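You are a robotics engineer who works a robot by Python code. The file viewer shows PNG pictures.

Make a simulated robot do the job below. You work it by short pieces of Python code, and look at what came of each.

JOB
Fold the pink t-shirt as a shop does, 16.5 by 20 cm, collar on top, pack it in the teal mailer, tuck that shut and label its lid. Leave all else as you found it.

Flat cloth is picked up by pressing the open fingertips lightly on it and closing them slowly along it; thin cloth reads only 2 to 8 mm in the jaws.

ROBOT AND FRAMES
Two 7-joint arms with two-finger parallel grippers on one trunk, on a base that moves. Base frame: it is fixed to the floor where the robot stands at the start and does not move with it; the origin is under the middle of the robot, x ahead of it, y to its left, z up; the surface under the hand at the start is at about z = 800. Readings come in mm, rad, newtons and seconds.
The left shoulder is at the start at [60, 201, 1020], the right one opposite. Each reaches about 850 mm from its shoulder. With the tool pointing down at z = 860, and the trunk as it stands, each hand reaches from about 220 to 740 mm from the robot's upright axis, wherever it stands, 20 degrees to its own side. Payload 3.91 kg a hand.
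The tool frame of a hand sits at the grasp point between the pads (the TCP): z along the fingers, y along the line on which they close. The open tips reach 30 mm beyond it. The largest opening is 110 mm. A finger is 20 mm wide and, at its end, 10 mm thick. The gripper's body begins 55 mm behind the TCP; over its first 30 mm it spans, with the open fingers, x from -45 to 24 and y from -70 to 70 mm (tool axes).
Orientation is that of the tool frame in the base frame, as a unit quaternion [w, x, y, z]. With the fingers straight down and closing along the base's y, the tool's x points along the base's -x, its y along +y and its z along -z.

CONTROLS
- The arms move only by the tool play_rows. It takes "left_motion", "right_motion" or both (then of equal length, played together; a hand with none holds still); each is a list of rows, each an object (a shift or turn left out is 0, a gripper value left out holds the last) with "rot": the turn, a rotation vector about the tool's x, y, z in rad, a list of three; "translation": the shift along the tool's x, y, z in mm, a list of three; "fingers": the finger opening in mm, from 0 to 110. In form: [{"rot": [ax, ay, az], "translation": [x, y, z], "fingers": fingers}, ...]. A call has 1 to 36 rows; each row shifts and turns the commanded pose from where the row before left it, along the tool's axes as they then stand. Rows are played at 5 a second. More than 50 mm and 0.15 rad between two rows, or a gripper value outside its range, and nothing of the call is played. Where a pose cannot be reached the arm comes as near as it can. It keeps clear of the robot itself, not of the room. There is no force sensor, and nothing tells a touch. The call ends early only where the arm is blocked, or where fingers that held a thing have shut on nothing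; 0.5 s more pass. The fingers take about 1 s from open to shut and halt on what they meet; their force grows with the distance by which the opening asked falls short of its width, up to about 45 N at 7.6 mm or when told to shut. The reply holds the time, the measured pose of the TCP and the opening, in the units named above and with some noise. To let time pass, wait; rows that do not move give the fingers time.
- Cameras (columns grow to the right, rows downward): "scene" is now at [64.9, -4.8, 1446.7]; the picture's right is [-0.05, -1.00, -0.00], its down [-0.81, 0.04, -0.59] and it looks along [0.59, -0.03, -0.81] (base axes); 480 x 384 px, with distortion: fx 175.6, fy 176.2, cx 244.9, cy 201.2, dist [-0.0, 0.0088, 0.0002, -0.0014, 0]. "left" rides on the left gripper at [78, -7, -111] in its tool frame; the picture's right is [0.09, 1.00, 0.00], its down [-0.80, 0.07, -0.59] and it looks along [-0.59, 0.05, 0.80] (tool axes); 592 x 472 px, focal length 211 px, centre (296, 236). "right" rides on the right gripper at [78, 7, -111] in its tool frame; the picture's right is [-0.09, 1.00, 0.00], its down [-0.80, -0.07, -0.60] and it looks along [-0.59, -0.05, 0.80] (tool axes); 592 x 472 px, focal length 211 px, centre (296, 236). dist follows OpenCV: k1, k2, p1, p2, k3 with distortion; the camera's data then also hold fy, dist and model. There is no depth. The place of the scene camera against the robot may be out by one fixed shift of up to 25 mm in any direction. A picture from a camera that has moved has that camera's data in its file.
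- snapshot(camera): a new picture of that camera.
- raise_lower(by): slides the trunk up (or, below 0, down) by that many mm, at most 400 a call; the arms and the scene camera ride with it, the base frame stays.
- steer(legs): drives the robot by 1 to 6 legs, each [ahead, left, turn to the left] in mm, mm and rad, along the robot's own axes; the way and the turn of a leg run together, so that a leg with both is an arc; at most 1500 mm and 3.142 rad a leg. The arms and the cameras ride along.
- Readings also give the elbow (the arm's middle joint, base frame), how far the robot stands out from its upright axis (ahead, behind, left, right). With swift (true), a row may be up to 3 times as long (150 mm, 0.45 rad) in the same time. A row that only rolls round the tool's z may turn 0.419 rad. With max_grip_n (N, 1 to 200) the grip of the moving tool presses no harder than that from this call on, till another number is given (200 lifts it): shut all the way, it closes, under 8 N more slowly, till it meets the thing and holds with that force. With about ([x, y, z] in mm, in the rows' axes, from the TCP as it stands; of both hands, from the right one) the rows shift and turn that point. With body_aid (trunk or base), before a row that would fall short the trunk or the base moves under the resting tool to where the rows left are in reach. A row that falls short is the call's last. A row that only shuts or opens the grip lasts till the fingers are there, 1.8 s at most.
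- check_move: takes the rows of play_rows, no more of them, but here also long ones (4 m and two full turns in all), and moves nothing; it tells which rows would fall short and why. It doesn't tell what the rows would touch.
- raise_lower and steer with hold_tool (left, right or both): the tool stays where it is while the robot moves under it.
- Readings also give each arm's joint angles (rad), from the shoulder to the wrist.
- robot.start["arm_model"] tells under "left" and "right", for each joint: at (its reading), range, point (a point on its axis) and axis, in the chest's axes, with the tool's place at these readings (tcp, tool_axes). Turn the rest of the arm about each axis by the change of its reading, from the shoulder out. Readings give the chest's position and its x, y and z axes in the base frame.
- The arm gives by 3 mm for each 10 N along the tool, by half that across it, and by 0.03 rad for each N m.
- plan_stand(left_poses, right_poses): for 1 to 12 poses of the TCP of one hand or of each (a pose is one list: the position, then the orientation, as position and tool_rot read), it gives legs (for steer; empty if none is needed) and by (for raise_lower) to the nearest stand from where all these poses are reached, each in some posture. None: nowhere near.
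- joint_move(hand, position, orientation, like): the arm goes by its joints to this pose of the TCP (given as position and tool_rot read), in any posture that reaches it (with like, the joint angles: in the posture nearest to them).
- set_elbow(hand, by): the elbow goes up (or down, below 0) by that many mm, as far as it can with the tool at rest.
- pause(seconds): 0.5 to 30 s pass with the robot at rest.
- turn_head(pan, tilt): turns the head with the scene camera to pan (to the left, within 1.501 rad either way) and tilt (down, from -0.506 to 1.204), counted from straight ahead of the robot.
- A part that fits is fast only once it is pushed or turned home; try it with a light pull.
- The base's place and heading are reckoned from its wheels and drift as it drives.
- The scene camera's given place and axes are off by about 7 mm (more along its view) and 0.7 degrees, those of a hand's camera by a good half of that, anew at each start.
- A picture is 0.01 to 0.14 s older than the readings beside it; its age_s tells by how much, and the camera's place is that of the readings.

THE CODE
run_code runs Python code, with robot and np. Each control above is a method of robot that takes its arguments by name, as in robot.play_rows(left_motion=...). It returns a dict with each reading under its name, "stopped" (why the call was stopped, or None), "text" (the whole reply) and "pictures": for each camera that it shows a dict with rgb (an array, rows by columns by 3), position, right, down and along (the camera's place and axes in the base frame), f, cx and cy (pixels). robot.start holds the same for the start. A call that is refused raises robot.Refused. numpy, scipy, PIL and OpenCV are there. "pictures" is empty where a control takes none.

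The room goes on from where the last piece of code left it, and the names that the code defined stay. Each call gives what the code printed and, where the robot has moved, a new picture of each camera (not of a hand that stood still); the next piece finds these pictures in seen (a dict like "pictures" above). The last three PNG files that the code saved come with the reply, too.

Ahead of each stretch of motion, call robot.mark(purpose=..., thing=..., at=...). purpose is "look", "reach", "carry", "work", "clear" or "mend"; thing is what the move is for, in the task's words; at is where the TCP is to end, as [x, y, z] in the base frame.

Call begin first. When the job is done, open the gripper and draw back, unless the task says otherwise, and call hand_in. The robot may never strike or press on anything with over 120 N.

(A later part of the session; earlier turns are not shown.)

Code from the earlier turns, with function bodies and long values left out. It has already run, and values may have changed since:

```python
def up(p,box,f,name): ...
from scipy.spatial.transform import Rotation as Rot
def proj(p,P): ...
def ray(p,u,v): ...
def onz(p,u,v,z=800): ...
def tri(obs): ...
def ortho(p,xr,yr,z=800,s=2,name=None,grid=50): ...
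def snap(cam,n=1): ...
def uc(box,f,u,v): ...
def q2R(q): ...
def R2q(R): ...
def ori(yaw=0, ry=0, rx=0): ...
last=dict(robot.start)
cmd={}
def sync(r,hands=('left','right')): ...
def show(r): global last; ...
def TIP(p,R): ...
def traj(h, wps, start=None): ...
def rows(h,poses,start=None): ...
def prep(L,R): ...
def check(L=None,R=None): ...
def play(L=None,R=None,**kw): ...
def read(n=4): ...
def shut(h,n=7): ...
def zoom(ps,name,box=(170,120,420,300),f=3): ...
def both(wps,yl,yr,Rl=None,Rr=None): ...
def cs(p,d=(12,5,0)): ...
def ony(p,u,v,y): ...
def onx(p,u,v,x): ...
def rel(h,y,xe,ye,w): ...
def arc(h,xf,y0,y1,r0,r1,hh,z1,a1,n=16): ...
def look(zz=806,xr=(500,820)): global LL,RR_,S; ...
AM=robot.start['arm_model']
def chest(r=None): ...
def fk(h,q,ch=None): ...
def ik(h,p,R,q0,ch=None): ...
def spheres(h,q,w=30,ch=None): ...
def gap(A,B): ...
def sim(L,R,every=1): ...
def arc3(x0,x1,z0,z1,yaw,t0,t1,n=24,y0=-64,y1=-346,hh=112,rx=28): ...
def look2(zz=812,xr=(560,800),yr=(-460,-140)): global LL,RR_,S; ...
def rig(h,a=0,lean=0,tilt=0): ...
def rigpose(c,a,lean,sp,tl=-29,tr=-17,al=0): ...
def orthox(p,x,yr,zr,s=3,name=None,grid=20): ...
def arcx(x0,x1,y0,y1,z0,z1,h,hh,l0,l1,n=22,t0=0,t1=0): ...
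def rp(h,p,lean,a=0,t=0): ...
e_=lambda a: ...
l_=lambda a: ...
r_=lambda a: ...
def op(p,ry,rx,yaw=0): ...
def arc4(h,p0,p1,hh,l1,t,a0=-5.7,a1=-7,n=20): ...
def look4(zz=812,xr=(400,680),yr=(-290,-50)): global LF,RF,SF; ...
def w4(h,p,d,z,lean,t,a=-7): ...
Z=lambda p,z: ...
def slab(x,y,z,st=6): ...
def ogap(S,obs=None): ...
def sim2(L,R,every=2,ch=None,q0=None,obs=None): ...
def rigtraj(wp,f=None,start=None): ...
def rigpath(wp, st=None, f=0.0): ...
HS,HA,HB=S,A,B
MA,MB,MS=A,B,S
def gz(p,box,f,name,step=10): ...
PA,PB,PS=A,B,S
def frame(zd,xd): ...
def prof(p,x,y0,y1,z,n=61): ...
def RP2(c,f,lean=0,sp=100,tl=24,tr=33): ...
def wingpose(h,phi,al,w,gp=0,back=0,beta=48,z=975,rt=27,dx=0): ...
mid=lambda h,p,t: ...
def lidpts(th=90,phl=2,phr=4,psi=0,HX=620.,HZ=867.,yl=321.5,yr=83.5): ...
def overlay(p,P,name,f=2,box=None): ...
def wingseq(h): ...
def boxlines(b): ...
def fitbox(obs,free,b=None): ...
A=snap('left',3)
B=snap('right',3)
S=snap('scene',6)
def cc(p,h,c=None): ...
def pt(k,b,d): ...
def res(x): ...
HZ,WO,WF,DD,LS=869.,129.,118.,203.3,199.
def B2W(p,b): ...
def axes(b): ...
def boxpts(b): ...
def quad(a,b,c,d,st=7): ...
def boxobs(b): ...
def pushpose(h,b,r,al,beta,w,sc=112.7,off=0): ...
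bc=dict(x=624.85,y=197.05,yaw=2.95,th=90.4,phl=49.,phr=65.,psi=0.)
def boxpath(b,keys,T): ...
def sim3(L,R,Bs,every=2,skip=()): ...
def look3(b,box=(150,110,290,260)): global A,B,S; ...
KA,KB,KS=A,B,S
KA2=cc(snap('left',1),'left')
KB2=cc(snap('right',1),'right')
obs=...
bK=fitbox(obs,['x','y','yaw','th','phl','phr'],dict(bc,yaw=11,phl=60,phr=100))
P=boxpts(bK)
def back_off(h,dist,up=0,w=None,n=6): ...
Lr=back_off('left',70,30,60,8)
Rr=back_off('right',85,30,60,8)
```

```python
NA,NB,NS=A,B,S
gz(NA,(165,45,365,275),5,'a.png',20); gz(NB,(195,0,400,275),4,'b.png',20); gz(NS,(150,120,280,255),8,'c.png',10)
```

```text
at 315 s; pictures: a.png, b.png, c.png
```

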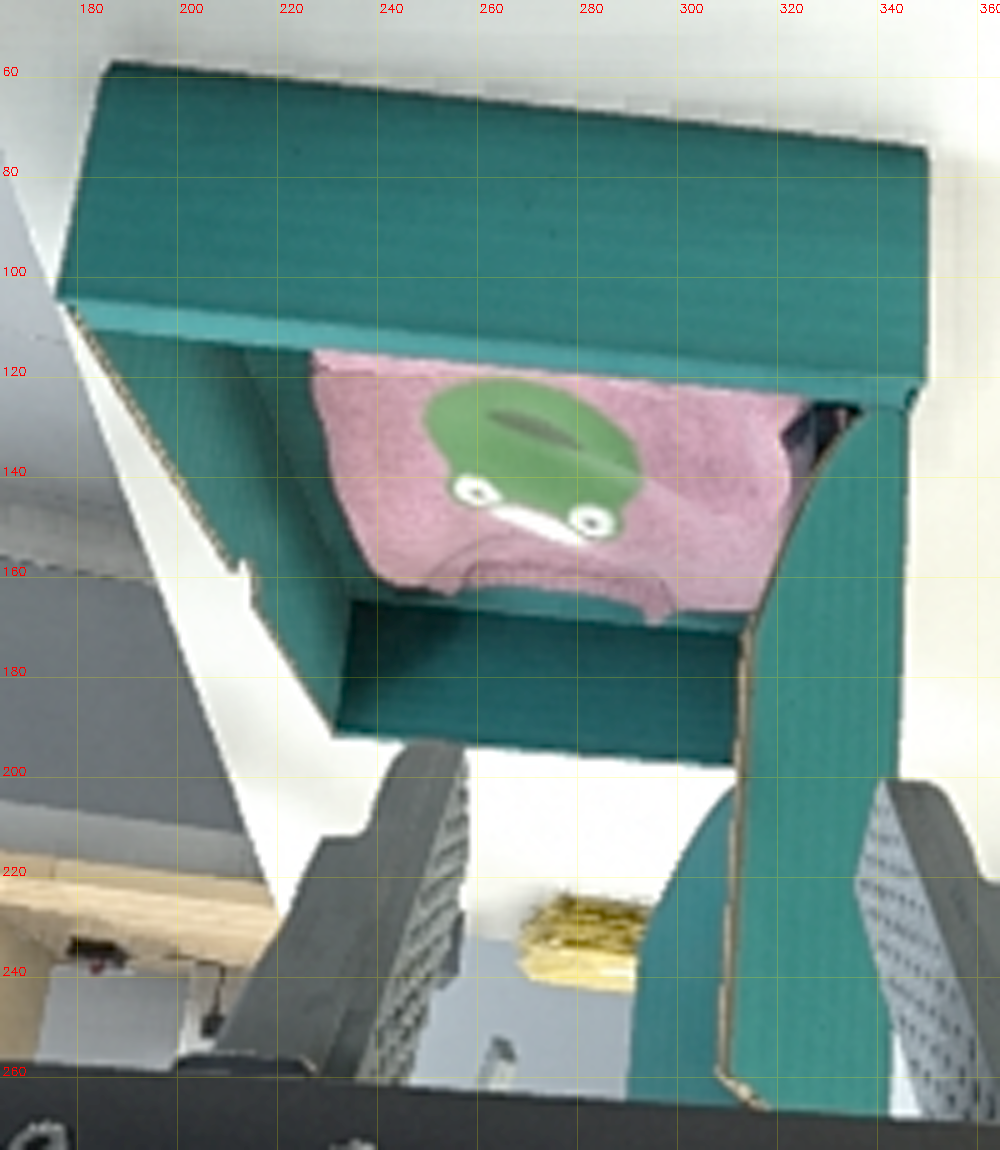

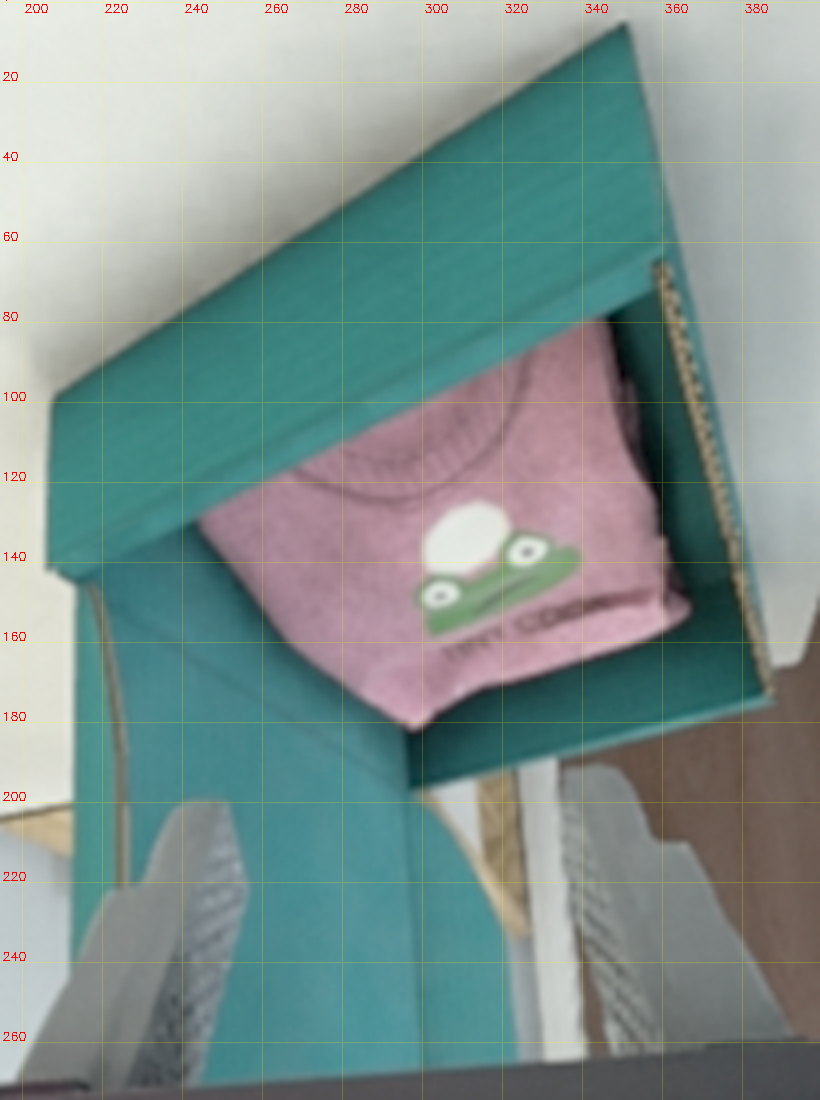

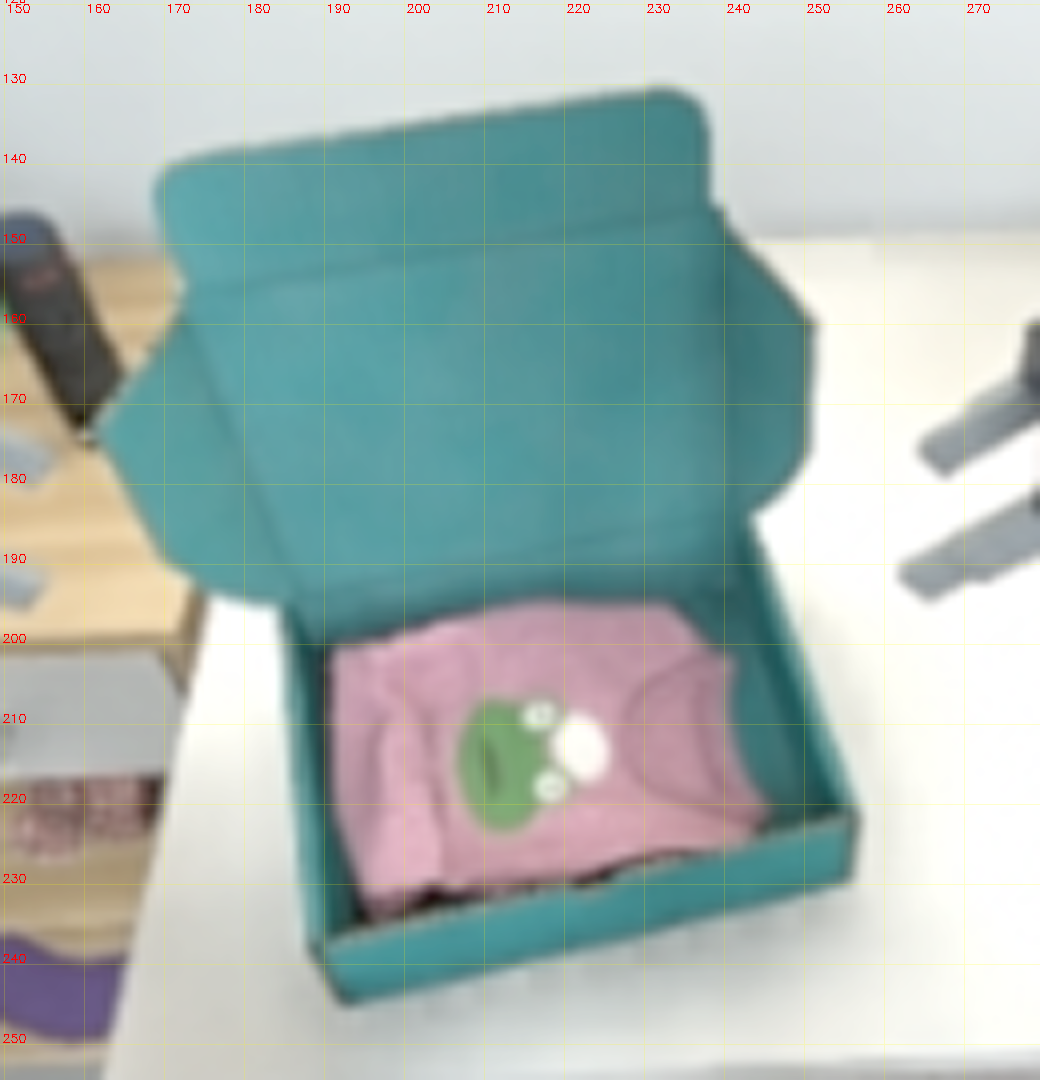

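```python
obs=[(NA,'fbL',186.5,57,1),(NA,'ftL',176,104.5,1),(NA,'bbL',350,74.5,1),(NA,'btL',349.5,121.5,1),(NA,'wloL',313,171,1),(NA,'whiL',309,259.5,1),(NA,'wloR',292,238,.5),(NA,'ftR',231,192,1),
(NB,'bbR',207.5,99,1),(NB,'btR',206,142,1),(NB,'fbR',351,5,1),(NB,'ftR',361,62,1),(NB,'wloR',225,193,1),(NB,'ftL',387.5,175,1),(NB,'wloL',322,234,.5),(NB,'hL',297,197,1),
(NS,'ftL',188,238,1),(NS,'ftR',257,221.5,1),(NS,'lidR',239.5,145,1),(NS,'whiR',251.5,159.5,1),(NS,'whiL',161.5,173,1)]
bN=fitbox(obs,['x','y','yaw','th','phl','phr'],dict(bK,phl=55,phr=63))
overlay(NA,boxlines(bN),'a.png',2); overlay(NB,boxlines(bN),'b.png',2); overlay(NS,boxlines(bN),'c.png',6,(150,110,290,260))
pts,axs,t,M=fk('left',last['left_joint angles']); print(pts,t)
```

```text
{'x': 620.3, 'y': 209.6, 'yaw': 12.7, 'th': 90.0, 'phl': 48.7, 'phr': 64.3, 'psi': 0.0}
fbL(-0.7,-1.6) ftL(-0.2,-0.9) bbL(1.2,-2.4) btL(1.1,-1.7) wloL(0.1,-0.0) whiL(-0.7,6.8) wloR(0.6,-2.2) ftR(0.5,0.4) bbR(-0.4,-0.9) btR(0.1,-0.7) fbR(-0.4,-1.6) ftR(-1.8,-0.8) wloR(1.5,-6.8) ftL(0.8,-0.9) wloL(-0.4,-1.3) hL(-1.8,-0.3) ftL(-0.7,0.1) ftR(0.2,-0.4) lidR(0.2,-1.1) whiR(-0.9,-2.6) whiL(-1.4,-1.6)
[[ 108.5  246.2  868.4]
 [ 108.4  301.5 1019.5]
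 [ 136.1  357.4 1099.3]
 [ 200.8  488.2 1285.7]
 [ 293.3  504.  1251.9]
 [ 490.2  537.3 1180.1]
 [ 499.6  491.3 1128.1]] [ 517.7  402.5 1028.1]
at 315 s; pictures: a.png, b.png, c.png
```

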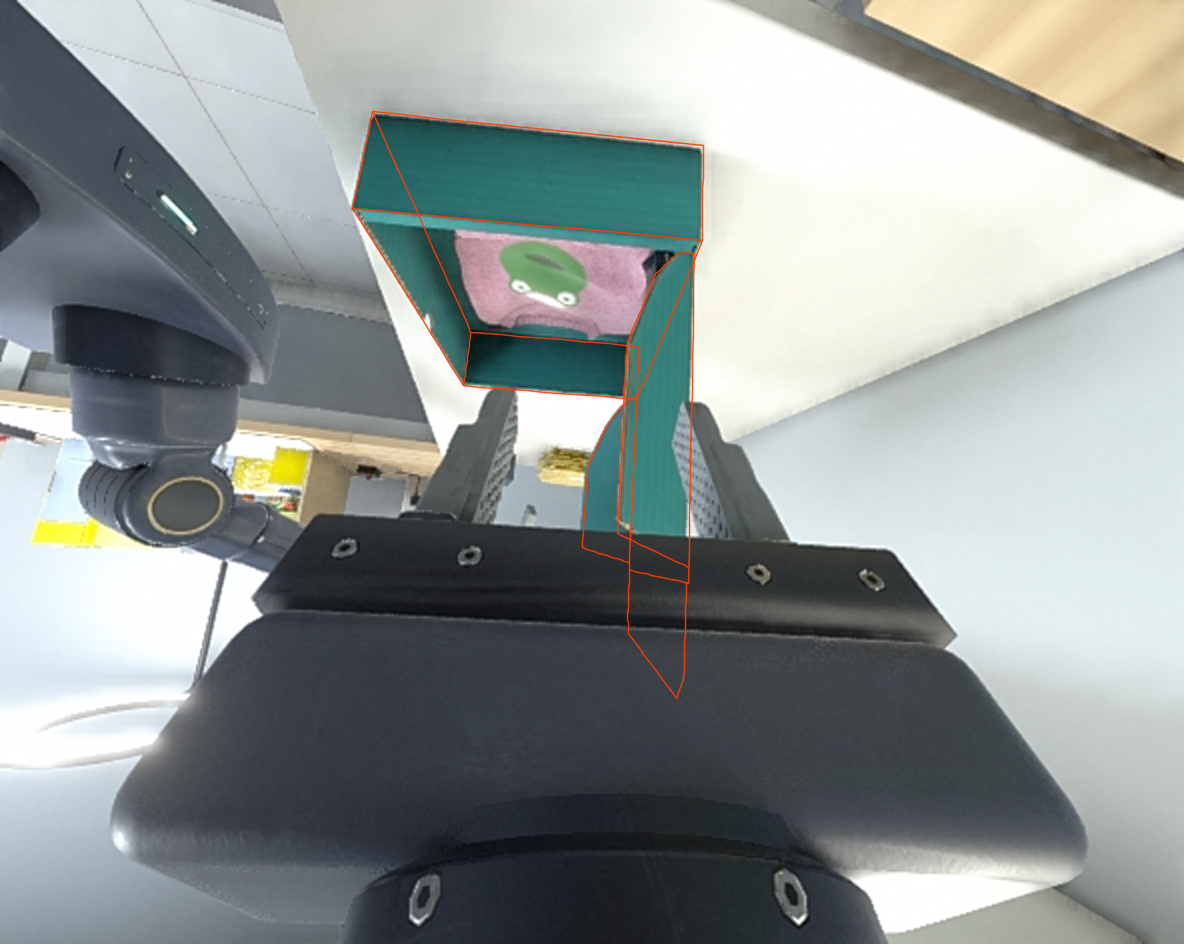

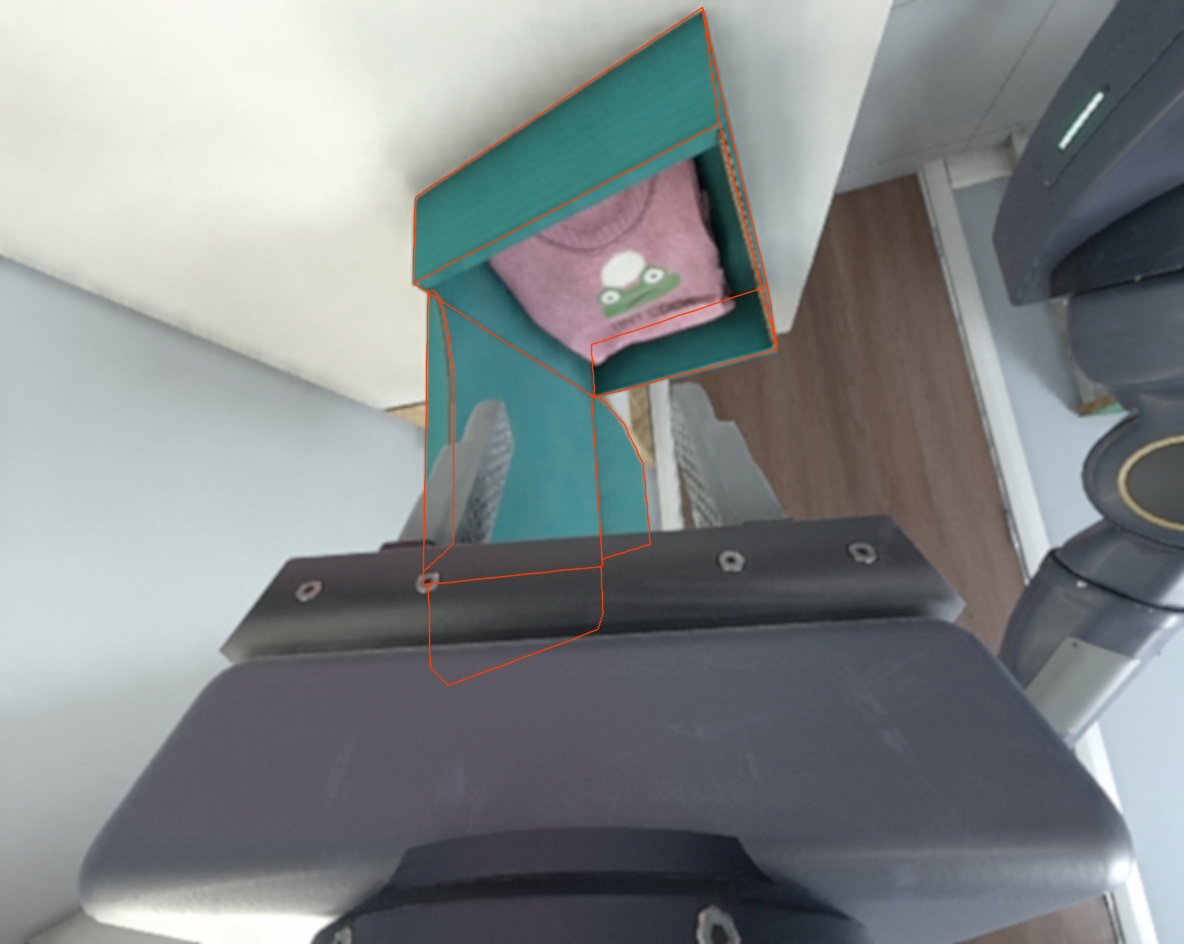

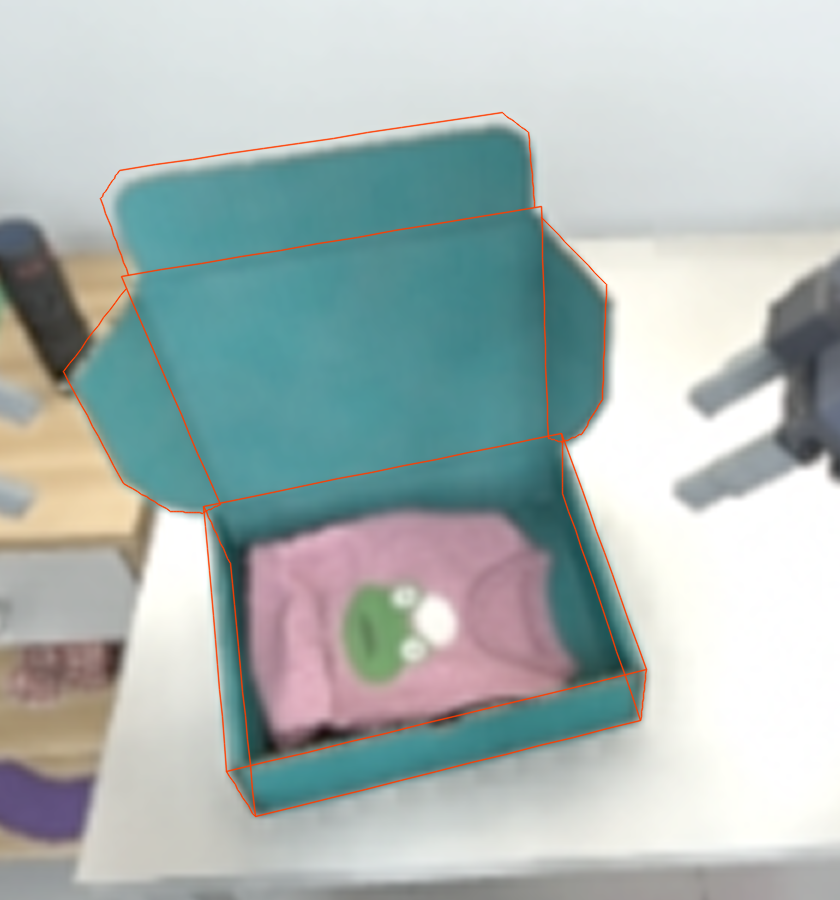

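```python
def Rz(b): return Rot.from_euler('z',b['yaw'],degrees=True)
def flappose(b,lam,w,gp=0,back=0,y=0):
    s,n,Y=axes(b); ps,la=np.radians([b['psi'],lam])
    f=s*np.cos(ps)+n*np.sin(ps); fo=s*np.sin(ps)-n*np.cos(ps)
    g=s*np.cos(ps+la)+n*np.sin(ps+la); go=s*np.sin(ps+la)-n*np.cos(ps+la)
    E=s*LS+f*61+fo*1.5+Y*y; tip=E-g*(39*np.cos(la)-back)+go*(gp-w/2)
    R_=frame(Rz(b).apply(-g),Rz(b).apply(-Y)); return [TIP(B2W(tip,b),R_),R_,w]
def cagepose(h,b,lead,w,back=0,beta=66,st=161,rt=39):
    sg=1 if h=='right' else -1; s,n,Y=axes(b); Yo=-sg*Y; ph=b['phr' if h=='right' else 'phl']; be=np.radians(beta)
    U=lambda a:Yo*np.cos(np.radians(a))+n*np.sin(np.radians(a))
    u,ua=U(ph),U(ph+lead); zt=-s*np.sin(be)-ua*np.cos(be)
    mid_=Yo*WF+u*(rt+4)+s*(st+9); tip=mid_+zt*(10-back)
    R_=frame(Rz(b).apply(zt),Rz(b).apply(ua*np.sin(be)-s*np.cos(be))); return [TIP(B2W(tip,b),R_),R_,w]
def sim3(L,R,Bs,every=2,ch=None,q0=None):
    q=dict(q0 or {h:last[h+'_joint angles'] for h in('left','right')})
    for i in range(len(L)):
        e={}
        for h,v in(('left',L[i]),('right',R[i])): q[h],e[h]=ik(h,v[0],v[1],q[h],ch)
        if i%every==0 or i==len(L)-1:
            ob=boxobs(Bs[min(i,len(Bs)-1)]); A_=spheres('left',q['left'],L[i][2],ch);B_=spheres('right',q['right'],R[i][2],ch)
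            o=[(ogap([s for s in S_ if s[2]!='finger'],ob),ogap([s for s in S_ if s[2]=='finger'],ob)[::2]) for S_ in(A_,B_)]
            top=max(s[0][2]+s[1] for s in A_+B_ if s[0][0]+s[1]>590) if any(s[0][0]+s[1]>590 for s in A_+B_) else 0
            print(i,gap(A_,B_),'L',*o[0],'R',*o[1],'e',round(e['left'],2),round(e['right'],2),q['left'][3:].round(1),q['right'][3:].round(1),'top',round(top))
    return q
c0,C0=chest(); sh=np.array([-130,104,0.]); ch=(c0+sh,C0)
stL=[cmd['left'][0]+sh,cmd['left'][1],60]; stR=[cmd['right'][0]+sh,cmd['right'][1],60]
f0=flappose(bN,38,44,8,40); f1=flappose(bN,38,44,8,0)
Bf=boxpath(bN,[dict(psi=0,lam=38,w=44,gp=8),dict(psi=0,lam=38,w=28,gp=0),dict(psi=45,lam=27,w=21,gp=0),dict(psi=102,lam=14,w=12.5,gp=0)],[0,2,7,15])
Rf=traj('right',[(10,*f0),(4,*f1)],start=stR)+[flappose(b,b['lam'],b['w'],b['gp']) for b in Bf]
bF=dict(bN,psi=55.)
Lf=traj('left',[(12,*cagepose('left',bN,0,24,45))],start=stL); Lf+=[Lf[-1]]*(len(Rf)-len(Lf))
q=sim3(Lf,Rf,[bN]*14+Bf,every=3,ch=ch)
print('cage')
Bc=boxpath(bF,[dict(phl=48.7,phr=64.3,yaw=12.7,lead=0,th=90),dict(phl=95,phr=95,yaw=4,lead=10,th=88),dict(phl=95,phr=95,yaw=1,lead=10,th=55),dict(phl=95,phr=95,yaw=1,lead=10,th=26)],[0,8,14,20])
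Lc=traj('left',[(15,*cagepose('left',bF,0,24,45)),(4,*cagepose('left',bF,0,24))],start=Lf[-1])+[cagepose('left',b,b['lead'],6) for b in Bc]
Rc=traj('right',[(5,*flappose(bF,15,60,20,60)),(10,*cagepose('right',bF,0,24,45)),(4,*cagepose('right',bF,0,24))],start=Rf[-1])+[cagepose('right',b,b['lead'],6) for b in Bc]
q2=sim3(Lc,Rc,[bF]*19+Bc,every=2,ch=ch,q0=q)
print(Lc[-1][0],Rc[-1][0],[fk(h,q2[h],ch)[0][[3,5]] for h in q2])
```

```text
0 (279, 'upper', 'upper') L (197, 'body', 'lwing') (164, 'lwing') R (148, 'body', 'rwing') (155, 'rwing') e 0.0 0.0 [ 1.5  0.2  1.2 -1.7] [ 1.7 -0.9  1.2 -0.6] top 0
3 (251, 'finger', 'finger') L (163, 'body', 'lwing') (122, 'lwing') R (115, 'body', 'flap') (91, 'flap') e 0.0 0.0 [ 1.5  0.1  1.1 -1.3] [ 1.3 -1.   1.3 -0.7] top 0
6 (178, 'body', 'body') L (131, 'body', 'lwing') (78, 'lwing') R (99, 'body', 'flap') (29, 'flap') e 0.0 0.0 [ 1.4 -0.   1.  -0.9] [ 1.  -1.2  1.4 -0.9] top 1149
9 (105, 'body', 'body') L (111, 'body', 'lwing') (37, 'lwing') R (93, 'body', 'flap') (13, 'flap') e 0.0 0.0 [ 1.3 -0.2  1.1 -0.5] [ 0.9 -1.4  1.3 -1. ] top 1259
12 (66, 'body', 'body') L (82, 'body', 'flap') (28, 'lwing') R (65, 'body', 'flap') (12, 'flap') e 0.0 0.0 [ 1.1 -0.3  1.1 -0.2] [ 0.8 -1.4  1.3 -1.1] top 1240
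15 (67, 'body', 'body') L (82, 'body', 'flap') (28, 'lwing') R (54, 'body', 'flap') (-2, 'flap') e 0.0 0.0 [ 1.1 -0.3  1.1 -0.2] [ 0.8 -1.5  1.3 -1. ] top 1227
18 (67, 'body', 'body') L (68, 'body', 'flap') (28, 'lwing') R (51, 'body', 'flap') (-3, 'flap') e 0.0 0.0 [ 1.1 -0.3  1.1 -0.2] [ 1.3 -1.7  1.  -0.6] top 1152
21 (67, 'body', 'body') L (69, 'body', 'flap') (28, 'lwing') R (49, 'body', 'flap') (-2, 'flap') e 0.0 0.0 [ 1.1 -0.3  1.1 -0.2] [ 1.6 -2.5  0.9  0.1] top 1117
24 (100, 'body', 'body') L (84, 'body', 'flap') (28, 'lwing') R (46, 'body', 'flap') (-6, 'flap') e 0.0 0.16 [ 1.1 -0.3  1.1 -0.2] [ 1.7 -2.9  1.   0.9] top 1086
27 (110, 'body', 'body') L (104, 'body', 'flap') (28, 'lwing') R (46, 'body', 'flap') (-1, 'flap') e 0.0 0.0 [ 1.1 -0.3  1.1 -0.2] [ 1.7 -2.8  1.3  1.8] top 1089
28 (113, 'finger', 'body') L (107, 'body', 'lwing') (28, 'lwing') R (46, 'body', 'flap') (-1, 'flap') e 0.0 0.0 [ 1.1 -0.3  1.1 -0.2] [ 1.6 -2.8  1.4  1.8] top 1084
cage
0 (102, 'body', 'body') L (70, 'body', 'flap') (28, 'lwing') R (78, 'body', 'flap') (-1, 'flap') e 0.0 0.0 [ 1.1 -0.3  1.1 -0.2] [ 1.8 -2.9  1.2  1.8] top 0
2 (89, 'body', 'body') L (70, 'body', 'flap') (28, 'lwing') R (94, 'body', 'flap') (19, 'flap') e 0.0 0.03 [ 1.1 -0.3  1.1 -0.2] [ 1.9 -2.9  0.7  1.4] top 0
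4 (83, 'body', 'body') L (70, 'body', 'flap') (28, 'lwing') R (106, 'body', 'flap') (31, 'flap') e 0.0 0.0 [ 1.1 -0.3  1.1 -0.2] [ 1.8 -2.6  0.2  1.2] top 0
6 (100, 'body', 'body') L (70, 'body', 'flap') (28, 'lwing') R (101, 'body', 'flap') (21, 'flap') e 0.0 0.0 [ 1.1 -0.3  1.1 -0.2] [ 1.6 -2.3 -0.2  1.3] top 0
8 (125, 'body', 'body') L (70, 'body', 'flap') (28, 'lwing') R (91, 'body', 'flap') (8, 'flap') e 0.0 0.0 [ 1.1 -0.3  1.1 -0.2] [ 1.5 -2.3 -0.5  1.5] top 0
10 (145, 'body', 'body') L (70, 'body', 'flap') (28, 'lwing') R (79, 'body', 'flap') (8, 'flap') e 0.0 0.0 [ 1.1 -0.3  1.1 -0.2] [ 1.3 -2.3 -0.9  1.7] top 1114
12 (174, 'body', 'body') L (70, 'body', 'flap') (28, 'lwing') R (69, 'body', 'flap') (26, 'flap') e 0.0 0.0 [ 1.1 -0.3  1.1 -0.2] [ 1.  -2.3 -1.2  2. ] top 1209
14 (195, 'body', 'body') L (70, 'body', 'flap') (28, 'lwing') R (64, 'body', 'flap') (28, 'rwing') e 0.0 0.0 [ 1.1 -0.3  1.1 -0.2] [ 0.7 -2.2 -1.5  2.2] top 1271
16 (191, 'body', 'body') L (55, 'body', 'flap') (15, 'lwing') R (47, 'body', 'flap') (12, 'rwing') e 0.0 0.0 [ 1.1 -0.3  1.1 -0.2] [ 0.7 -2.2 -1.4  2.2] top 1283
18 (176, 'body', 'body') L (26, 'body', 'flap') (8, 'lwing') R (21, 'body', 'flap') (8, 'rwing') e 0.0 0.0 [ 1.1 -0.3  1.  -0.2] [ 0.8 -2.2 -1.4  2.2] top 1258
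20 (135, 'body', 'body') L (19, 'body', 'flap') (-1, 'lwing') R (15, 'body', 'flap') (-1, 'rwing') e 0.0 0.0 [ 1.2 -0.4  1.   0.2] [ 0.9 -2.2 -1.3  2.5] top 1207
22 (106, 'body', 'body') L (14, 'body', 'flap') (-1, 'lwing') R (14, 'body', 'flap') (-1, 'rwing') e 0.0 0.0 [ 1.2 -0.5  1.   0.5] [ 1.  -2.2 -1.2  2.8] top 1152
24 (79, 'body', 'body') L (13, 'body', 'flap') (-1, 'lwing') R (12, 'body', 'flap') (-1, 'rwing') e 0.0 0.0 [ 1.1 -0.5  1.1  0.7] [ 1.  -2.3 -1.2  3. ] top 1152
26 (69, 'fore', 'fore') L (9, 'body', 'flap') (-1, 'lwing') R (9, 'body', 'flap') (-1, 'rwing') e 0.0 0.01 [ 1.1 -0.5  1.1  0.8] [ 1.1 -2.  -1.3  3. ] top 1151
28 (55, 'upper', 'upper') L (9, 'body', 'flap') (-1, 'lwing') R (9, 'body', 'flap') (-1, 'rwing') e 0.0 0.0 [ 1.4 -0.6  0.9  0.9] [ 1.3 -1.9 -1.1  2.9] top 0
30 (5, 'upper', 'upper') L (9, 'body', 'flap') (-1, 'lwing') R (9, 'body', 'flap') (-1, 'rwing') e 0.0 0.0 [ 1.7 -1.   0.5  1.4] [ 1.7 -1.7 -0.8  2.7] top 0
32 (-48, 'upper', 'upper') L (9, 'body', 'flap') (-1, 'lwing') R (9, 'body', 'flap') (-1, 'rwing') e 0.0 0.0 [ 2.  -2.1  0.4  2.7] [ 2.  -1.1 -0.6  2.2] top 0
34 (-55, 'upper', 'upper') L (9, 'body', 'flap') (-1, 'lwing') R (9, 'body', 'flap') (-1, 'rwing') e 0.0 0.0 [ 2.2 -2.5  0.8  3. ] [ 2.2 -0.6 -0.7  2. ] top 0
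36 (-33, 'upper', 'upper') L (9, 'body', 'flap') (-1, 'lwing') R (9, 'body', 'flap') (-1, 'rwing') e 0.0 0.0 [ 2.2 -2.6  1.3  3. ] [ 2.2 -0.2 -0.7  2. ] top 0
38 (-31, 'upper', 'upper') L (9, 'body', 'flap') (-1, 'lwing') R (9, 'body', 'flap') (-1, 'rwing') e 0.0 0.0 [ 2.2 -2.8  1.7  3. ] [ 2.2  0.5 -0.7  1.6] top 0
[427.  318.4 906. ] [430.9  94.2 906. ] [array([[ 263.2,  412.1, 1201.5],
       [ 223.7,  293.4,  915.7]]), array([[ 16.3, 335.4, 971.9],
       [226.9, 112.2, 915.8]])]
at 315 s; pictures: none, as the robot has not moved
```

```python
def ik(h,p,R,q0,ch=None,ns=True):
    q=np.array(q0,float); rg=np.array(AM[h]['range']); mid_=rg.mean(1); half=(rg[:,1]-rg[:,0])/2; sg=1 if h=='left' else -1; c_=(ch or chest())[0]
    def cost(q):
        pts=fk(h,q,ch)[0]; out=sg*(pts[3][1]-c_[1])
        return (((q-mid_)/half)**6).sum()+(max(0,330-out)/150)**2
    for it in range(40):
        pts,axs,t,M=fk(h,q,ch)
        e=np.r_[(p-t)/300,(R*Rot.from_matrix(M).inv()).as_rotvec()]
        if np.linalg.norm(e)<1e-3 and it>=4: break
        J=np.array([np.r_[np.cross(axs[i],t-pts[i])/300,axs[i]] for i in range(7)]).T
        dq=J.T@np.linalg.solve(J@J.T+1e-3*np.eye(6),e); dq*=min(1,.2/max(1e-9,np.abs(dq).max()))
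        if ns and it<3:
            nv=np.linalg.svd(J)[2][-1]; g=(cost(q+.01*nv)-cost(q-.01*nv))/.02; dq-=nv*np.clip(.08*g,-.04,.04)
        q=np.clip(q+dq,rg[:,0],rg[:,1])
    return q,np.linalg.norm(e)
for sh in (np.array([-130,104,0.]),):
    ch=(c0+sh,C0); stL=[cmd['left'][0]+sh,cmd['left'][1],60]; stR=[cmd['right'][0]+sh,cmd['right'][1],60]
    Rf=traj('right',[(10,*f0),(4,*f1)],start=stR)+[flappose(b,b['lam'],b['w'],b['gp']) for b in Bf]
    Lf=traj('left',[(12,*cagepose('left',bN,0,24,45))],start=stL); Lf+=[Lf[-1]]*(len(Rf)-len(Lf))
    q=sim3(Lf,Rf,[bN]*14+Bf,every=4,ch=ch); print('cage')
    q2=sim3(Lc,Rc,[bF]*19+Bc,every=3,ch=ch,q0=q); print([fk(h,q2[h],ch)[0][[3,5]] for h in q2])
def PQ(v): 
    x=v[1].as_quat(); return [float(a) for a in v[0]]+[float(x[3]),float(x[0]),float(x[1]),float(x[2])]
try:
    print(robot.plan_stand(left_poses=[PQ(Lc[i]) for i in(14,18,26,32,38)],right_poses=[PQ(Rf[i]) for i in(9,13,28)]+[PQ(Rc[i]) for i in(14,26,32,38)])['text'])
except Exception as e: print(e)
print('shelf',tri([(cs(PS),300,63),(cs(HS),300,64.5)]) if 0 else '', [onz(cs(NS),240,62,z) for z in(1290,1300,1310)],[onz(MB,570,447,z) for z in (1290,1300,1310)])
```

```text
0 (279, 'upper', 'upper') L (197, 'body', 'lwing') (164, 'lwing') R (148, 'body', 'rwing') (155, 'rwing') e 0.0 0.0 [ 1.5  0.2  1.2 -1.7] [ 1.7 -0.8  1.1 -0.6] top 0
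4 (233, 'finger', 'finger') L (152, 'body', 'lwing') (107, 'lwing') R (105, 'body', 'flap') (68, 'flap') e 0.0 0.0 [ 1.5  0.1  1.1 -1.2] [ 1.2 -1.   1.3 -0.8] top 0
8 (127, 'body', 'body') L (115, 'body', 'lwing') (50, 'lwing') R (97, 'body', 'flap') (13, 'flap') e 0.0 0.0 [ 1.3 -0.2  1.  -0.6] [ 0.9 -1.3  1.3 -1. ] top 1260
12 (66, 'body', 'body') L (82, 'body', 'flap') (28, 'lwing') R (65, 'body', 'flap') (12, 'flap') e 0.0 0.0 [ 1.1 -0.4  1.2 -0.2] [ 0.8 -1.4  1.3 -1.1] top 1240
16 (67, 'body', 'body') L (79, 'body', 'flap') (28, 'lwing') R (53, 'body', 'flap') (-2, 'flap') e 0.0 0.0 [ 1.1 -0.5  1.2 -0.2] [ 0.9 -1.4  1.2 -1. ] top 1227
20 (65, 'body', 'body') L (67, 'body', 'flap') (28, 'lwing') R (49, 'body', 'flap') (-2, 'flap') e 0.0 0.0 [ 1.1 -0.5  1.2 -0.1] [ 1.6 -2.2  0.8 -0.1] top 1128
24 (101, 'body', 'body') L (84, 'body', 'flap') (28, 'lwing') R (45, 'body', 'flap') (-5, 'flap') e 0.0 0.17 [ 1.1 -0.6  1.2 -0.1] [ 1.7 -2.9  1.   0.8] top 1083
28 (113, 'finger', 'body') L (107, 'body', 'lwing') (28, 'lwing') R (46, 'body', 'flap') (-1, 'flap') e 0.0 0.0 [ 1.1 -0.6  1.2 -0.1] [ 1.6 -2.9  1.4  1.7] top 1084
cage
0 (103, 'body', 'body') L (70, 'body', 'flap') (28, 'lwing') R (78, 'body', 'flap') (-1, 'flap') e 0.0 0.02 [ 1.1 -0.6  1.2 -0.1] [ 1.8 -2.9  1.2  1.8] top 1071
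3 (85, 'body', 'body') L (70, 'body', 'flap') (28, 'lwing') R (103, 'body', 'flap') (29, 'flap') e 0.0 0.0 [ 1.1 -0.6  1.2 -0.1] [ 1.8 -2.7  0.5  1.2] top 0
6 (100, 'body', 'body') L (70, 'body', 'flap') (28, 'lwing') R (101, 'body', 'flap') (21, 'flap') e 0.0 0.0 [ 1.1 -0.6  1.2 -0.1] [ 1.6 -2.1 -0.2  1. ] top 0
9 (133, 'body', 'body') L (70, 'body', 'flap') (28, 'lwing') R (85, 'body', 'flap') (1, 'flap') e 0.0 0.0 [ 1.1 -0.6  1.2 -0.1] [ 1.4 -2.3 -0.7  1.6] top 1121
12 (174, 'body', 'body') L (70, 'body', 'flap') (28, 'lwing') R (69, 'body', 'flap') (26, 'flap') e 0.0 0.0 [ 1.1 -0.6  1.2 -0.1] [ 1.  -2.5 -1.1  2.1] top 1209
15 (195, 'body', 'body') L (65, 'body', 'flap') (24, 'lwing') R (58, 'body', 'flap') (21, 'rwing') e 0.0 0.0 [ 1.1 -0.6  1.2 -0.1] [ 0.7 -2.6 -1.4  2.3] top 1266
18 (175, 'body', 'body') L (26, 'body', 'flap') (8, 'lwing') R (21, 'body', 'flap') (8, 'rwing') e 0.0 0.0 [ 1.1 -0.7  1.1 -0.1] [ 0.8 -2.6 -1.3  2.3] top 1258
21 (119, 'body', 'body') L (16, 'body', 'flap') (-1, 'lwing') R (14, 'body', 'flap') (-1, 'rwing') e 0.0 0.0 [ 1.2 -0.8  1.1  0.5] [ 1.  -2.7 -1.1  2.8] top 1153
24 (79, 'body', 'body') L (13, 'body', 'flap') (-1, 'lwing') R (12, 'body', 'flap') (-1, 'rwing') e 0.0 0.01 [ 1.1 -1.   1.3  0.9] [ 1.  -2.3 -1.2  3. ] top 1152
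27 (69, 'fore', 'fore') L (9, 'body', 'flap') (-1, 'lwing') R (9, 'body', 'flap') (-1, 'rwing') e 0.0 0.0 [ 1.2 -1.1  1.2  1.1] [ 1.2 -2.1 -1.2  3. ] top 0
30 (70, 'body', 'body') L (9, 'body', 'flap') (-1, 'lwing') R (9, 'body', 'flap') (-1, 'rwing') e 0.0 0.0 [ 1.7 -1.5  0.9  1.6] [ 1.7 -2.  -0.5  2.8] top 0
33 (70, 'body', 'body') L (9, 'body', 'flap') (-1, 'lwing') R (9, 'body', 'flap') (-1, 'rwing') e 0.0 0.0 [ 2.1 -2.3  1.1  2.3] [ 2.1 -2.3  0.6  2.8] top 0
36 (70, 'body', 'body') L (9, 'body', 'flap') (-1, 'lwing') R (9, 'body', 'flap') (-1, 'rwing') e 0.0 0.0 [ 2.2 -2.7  1.5  2.6] [ 2.2 -2.6  1.3  3. ] top 0
38 (70, 'body', 'body') L (9, 'body', 'flap') (-1, 'lwing') R (9, 'body', 'flap') (-1, 'rwing') e 0.0 0.0 [ 2.2 -2.9  1.8  2.8] [ 2.2 -2.8  1.7  3. ] top 0
[array([[ 273.4,  458.3, 1175.8],
       [ 223.7,  293.4,  915.7]]), array([[ 265.1,   -8.5, 1200.9],
       [ 226.9,  112.1,  915.8]])]
legs: [[0.0, 0.0, 0.262]]
by: 0.0
shelf  [array([ 688.8,   92.4, 1290. ]), array([ 653.5,   93.2, 1300. ]), array([ 618.2,   94.1, 1310. ])] [array([ 686.6,  341.8, 1290. ]), array([ 702.7,  356.3, 1300. ]), array([ 718.8,  370.7, 1310. ])]
at 315 s; pictures: scene
```

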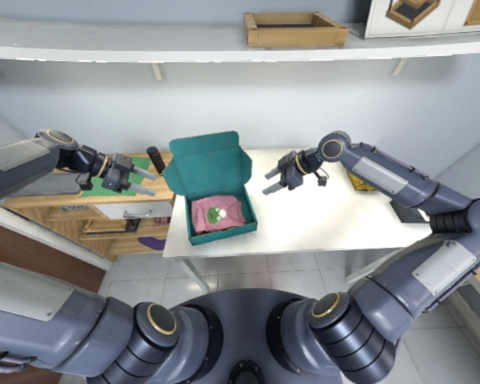

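```python
rng=np.random.default_rng(0)
def sols(h,v,ch,n=40):
    rg=np.array(AM[h]['range']); out=[]
    for i in range(n):
        q,e=ik(h,v[0],v[1],rng.uniform(rg[:,0],rg[:,1])*.6+[0,0,0,.7,0,0,0],ch,ns=False)
        if e<2e-3: out.append((fk(h,q,ch)[0][3],q))
    return sorted(out,key=lambda a:-a[0][2])
print(AM['left']['range'])
for sh in ([-100,104,0],[-100,104,-100]):
    ch=(c0+sh,C0); print('shift',sh)
    for nm,v in(('start',Lc[26]),('end',Lc[37])):
        ss=[s for s in sols('left',v,ch,50) if s[0][1]>ch[0][1]+200]
        for e,q in ss[::max(1,len(ss)//7)]: print(' ',nm,e.round(),q.round(1))
```

```text
[[-2.25147, 2.25147], [-1.46608, 2.05949], [-2.56563, 2.56563], [0.03491, 2.6529], [-2.86234, 2.86234], [-2.00713, 2.00713], [-3.00197, 3.00197]]
shift [-100, 104, 0]
  start [ 197.  428. 1299.] [-0.4  0.6  0.   1.3 -0.7  1.1  0.9]
  start [ 202.  440. 1294.] [-0.3  0.6  0.1  1.3 -0.8  1.1  1. ]
  start [ 206.  447. 1291.] [-0.3  0.7  0.2  1.3 -0.8  1.1  1. ]
  start [ 213.  462. 1282.] [-0.2  0.7  0.3  1.3 -0.9  1.2  1. ]
  start [ 225.  481. 1268.] [-0.1  0.7  0.5  1.3 -1.   1.2  1.1]
  start [ 243.  504. 1242.] [ 0.1  0.8  0.8  1.3 -1.2  1.4  1.1]
  start [ 257.  517. 1220.] [ 0.1  0.8  1.   1.3  1.8 -1.4 -2. ]
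  start [ 303.  529. 1130.] [ 0.3  1.1  1.5  1.3  1.4 -1.8 -2. ]
  end [ 268.  404. 1236.] [-0.3  0.9  0.1  2.3  0.5 -1.6 -0.1]
  end [ 270.  410. 1233.] [-0.3  0.9  0.1  2.3  0.5 -1.6 -0.1]
  end [ 270.  411. 1233.] [-0.3  0.9  0.1  2.3 -2.7  1.6  3. ]
  end [ 277.  430. 1223.] [-0.2  0.9  0.2  2.3 -2.7  1.7  2.9]
  end [ 284.  453. 1209.] [-0.1  1.   0.3  2.3  0.4 -1.7 -0.3]
  end [ 290.  474. 1194.] [ 0.   1.   0.4  2.3  0.4 -1.7 -0.4]
  end [ 297.  512. 1159.] [ 0.2  1.1  0.5  2.3  0.3 -1.8 -0.5]
  end [ 299.  521. 1149.] [ 0.2  1.1  0.6  2.3  0.3 -1.8 -0.6]
  end [ 300.  542. 1121.] [ 0.3  1.1  0.7  2.3  0.2 -1.8 -0.7]
  end [ 297.  578. 1055.] [ 0.5  1.3  0.9  2.3  0.1 -1.9 -0.9]
shift [-100, 104, -100]
  start [ 181.  405. 1210.] [-0.5  0.6 -0.2  1.   2.6 -1.3 -2.4]
  start [ 183.  407. 1209.] [-0.5  0.6 -0.1  1.  -0.5  1.3  0.7]
  start [ 185.  412. 1208.] [-0.5  0.6 -0.1  1.   2.6 -1.3 -2.4]
  start [ 194.  430. 1201.] [-0.4  0.6  0.1  1.   2.4 -1.4 -2.3]
  start [ 200.  441. 1195.] [-0.3  0.6  0.3  1.   2.4 -1.4 -2.3]
  start [ 214.  459. 1182.] [-0.2  0.7  0.5  1.  -0.9  1.5  0.9]
  start [ 217.  463. 1179.] [-0.2  0.7  0.6  1.  -1.   1.5  0.9]
  start [ 223.  468. 1173.] [-0.1  0.7  0.7  1.  -1.   1.5  0.9]
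  start [ 235.  478. 1160.] [-0.1  0.7  0.8  1.  -1.2  1.6  1. ]
  end [ 152.  411. 1226.] [-0.6  0.5 -0.1  2.4  0.7 -1.3 -0.2]
  end [ 185.  471. 1200.] [-0.2  0.6  0.3  2.4  0.6 -1.4 -0.4]
  end [ 198.  492. 1186.] [-0.1  0.6  0.5  2.4  0.6 -1.5 -0.5]
  end [ 222.  531. 1150.] [ 0.2  0.7  0.8  2.4  0.6 -1.6 -0.6]
  end [ 225.  535. 1144.] [ 0.2  0.7  0.8  2.4  0.6 -1.6 -0.7]
  end [ 230.  543. 1135.] [ 0.2  0.7  0.8  2.4  0.6 -1.6 -0.7]
  end [ 231.  544. 1133.] [ 0.2  0.7  0.9  2.4  0.6 -1.6 -0.7]
  end [ 235.  550. 1125.] [ 0.3  0.8  0.9  2.4  0.5 -1.6 -0.7]
  end [261. 501. 716.] [0.6 2.1 1.8 2.4 2.9 1.9 1. ]
at 315 s; pictures: none, as the robot has not moved
```

```python
robot.mark(purpose='reach',thing='teal mailer',at=[float(v) for v in flappose(bN,38,44,8,40)[0]])
r=robot.steer(legs=[[-98,104,0]]); sync(r); show(r)
r=robot.raise_lower(by=-90,hold_tool='both'); sync(r); show(r)
look3(bN,(130,80,330,290))
```

```text
t 316.8 stopped None base [-49.9, 200.5, 0.003] chest z 1019.4
  left [ 423.6  503.3 1027.1] err [0. 0. 0.] [0. 0. 0.] w 60.2 elb [104.0, 591.0, 1286.0] q [0.73, 0.38, 0.443, 1.496, 0.246, 1.295, -1.775]
  right [ 412.6   96.8 1026.6] err [0. 0. 0.] [0. 0. 0.] w 60.0 elb [180.0, -270.0, 1129.0] q [0.915, 0.953, 1.611, 1.803, -0.824, 1.093, -0.555]
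t 318.8 stopped None base [-50.1, 200.7, 0.003] chest z 930.4
  left [ 422.3  504.6 1028. ] err [0. 0. 0.] [0. 0. 0.] w 60.2 elb [89.0, 575.0, 1212.0] q [0.677, 0.305, 0.466, 1.319, 0.26, 1.501, -1.635]
  right [ 411.2   98.1 1028.2] err [0. 0. 0.] [0. 0. 0.] w 60.0 elb [179.0, -252.0, 1078.0] q [0.845, 0.84, 1.721, 1.627, -0.703, 1.267, -0.532]
at 319 s; pictures: scene, right, left, a.png, b.png, c.png
```

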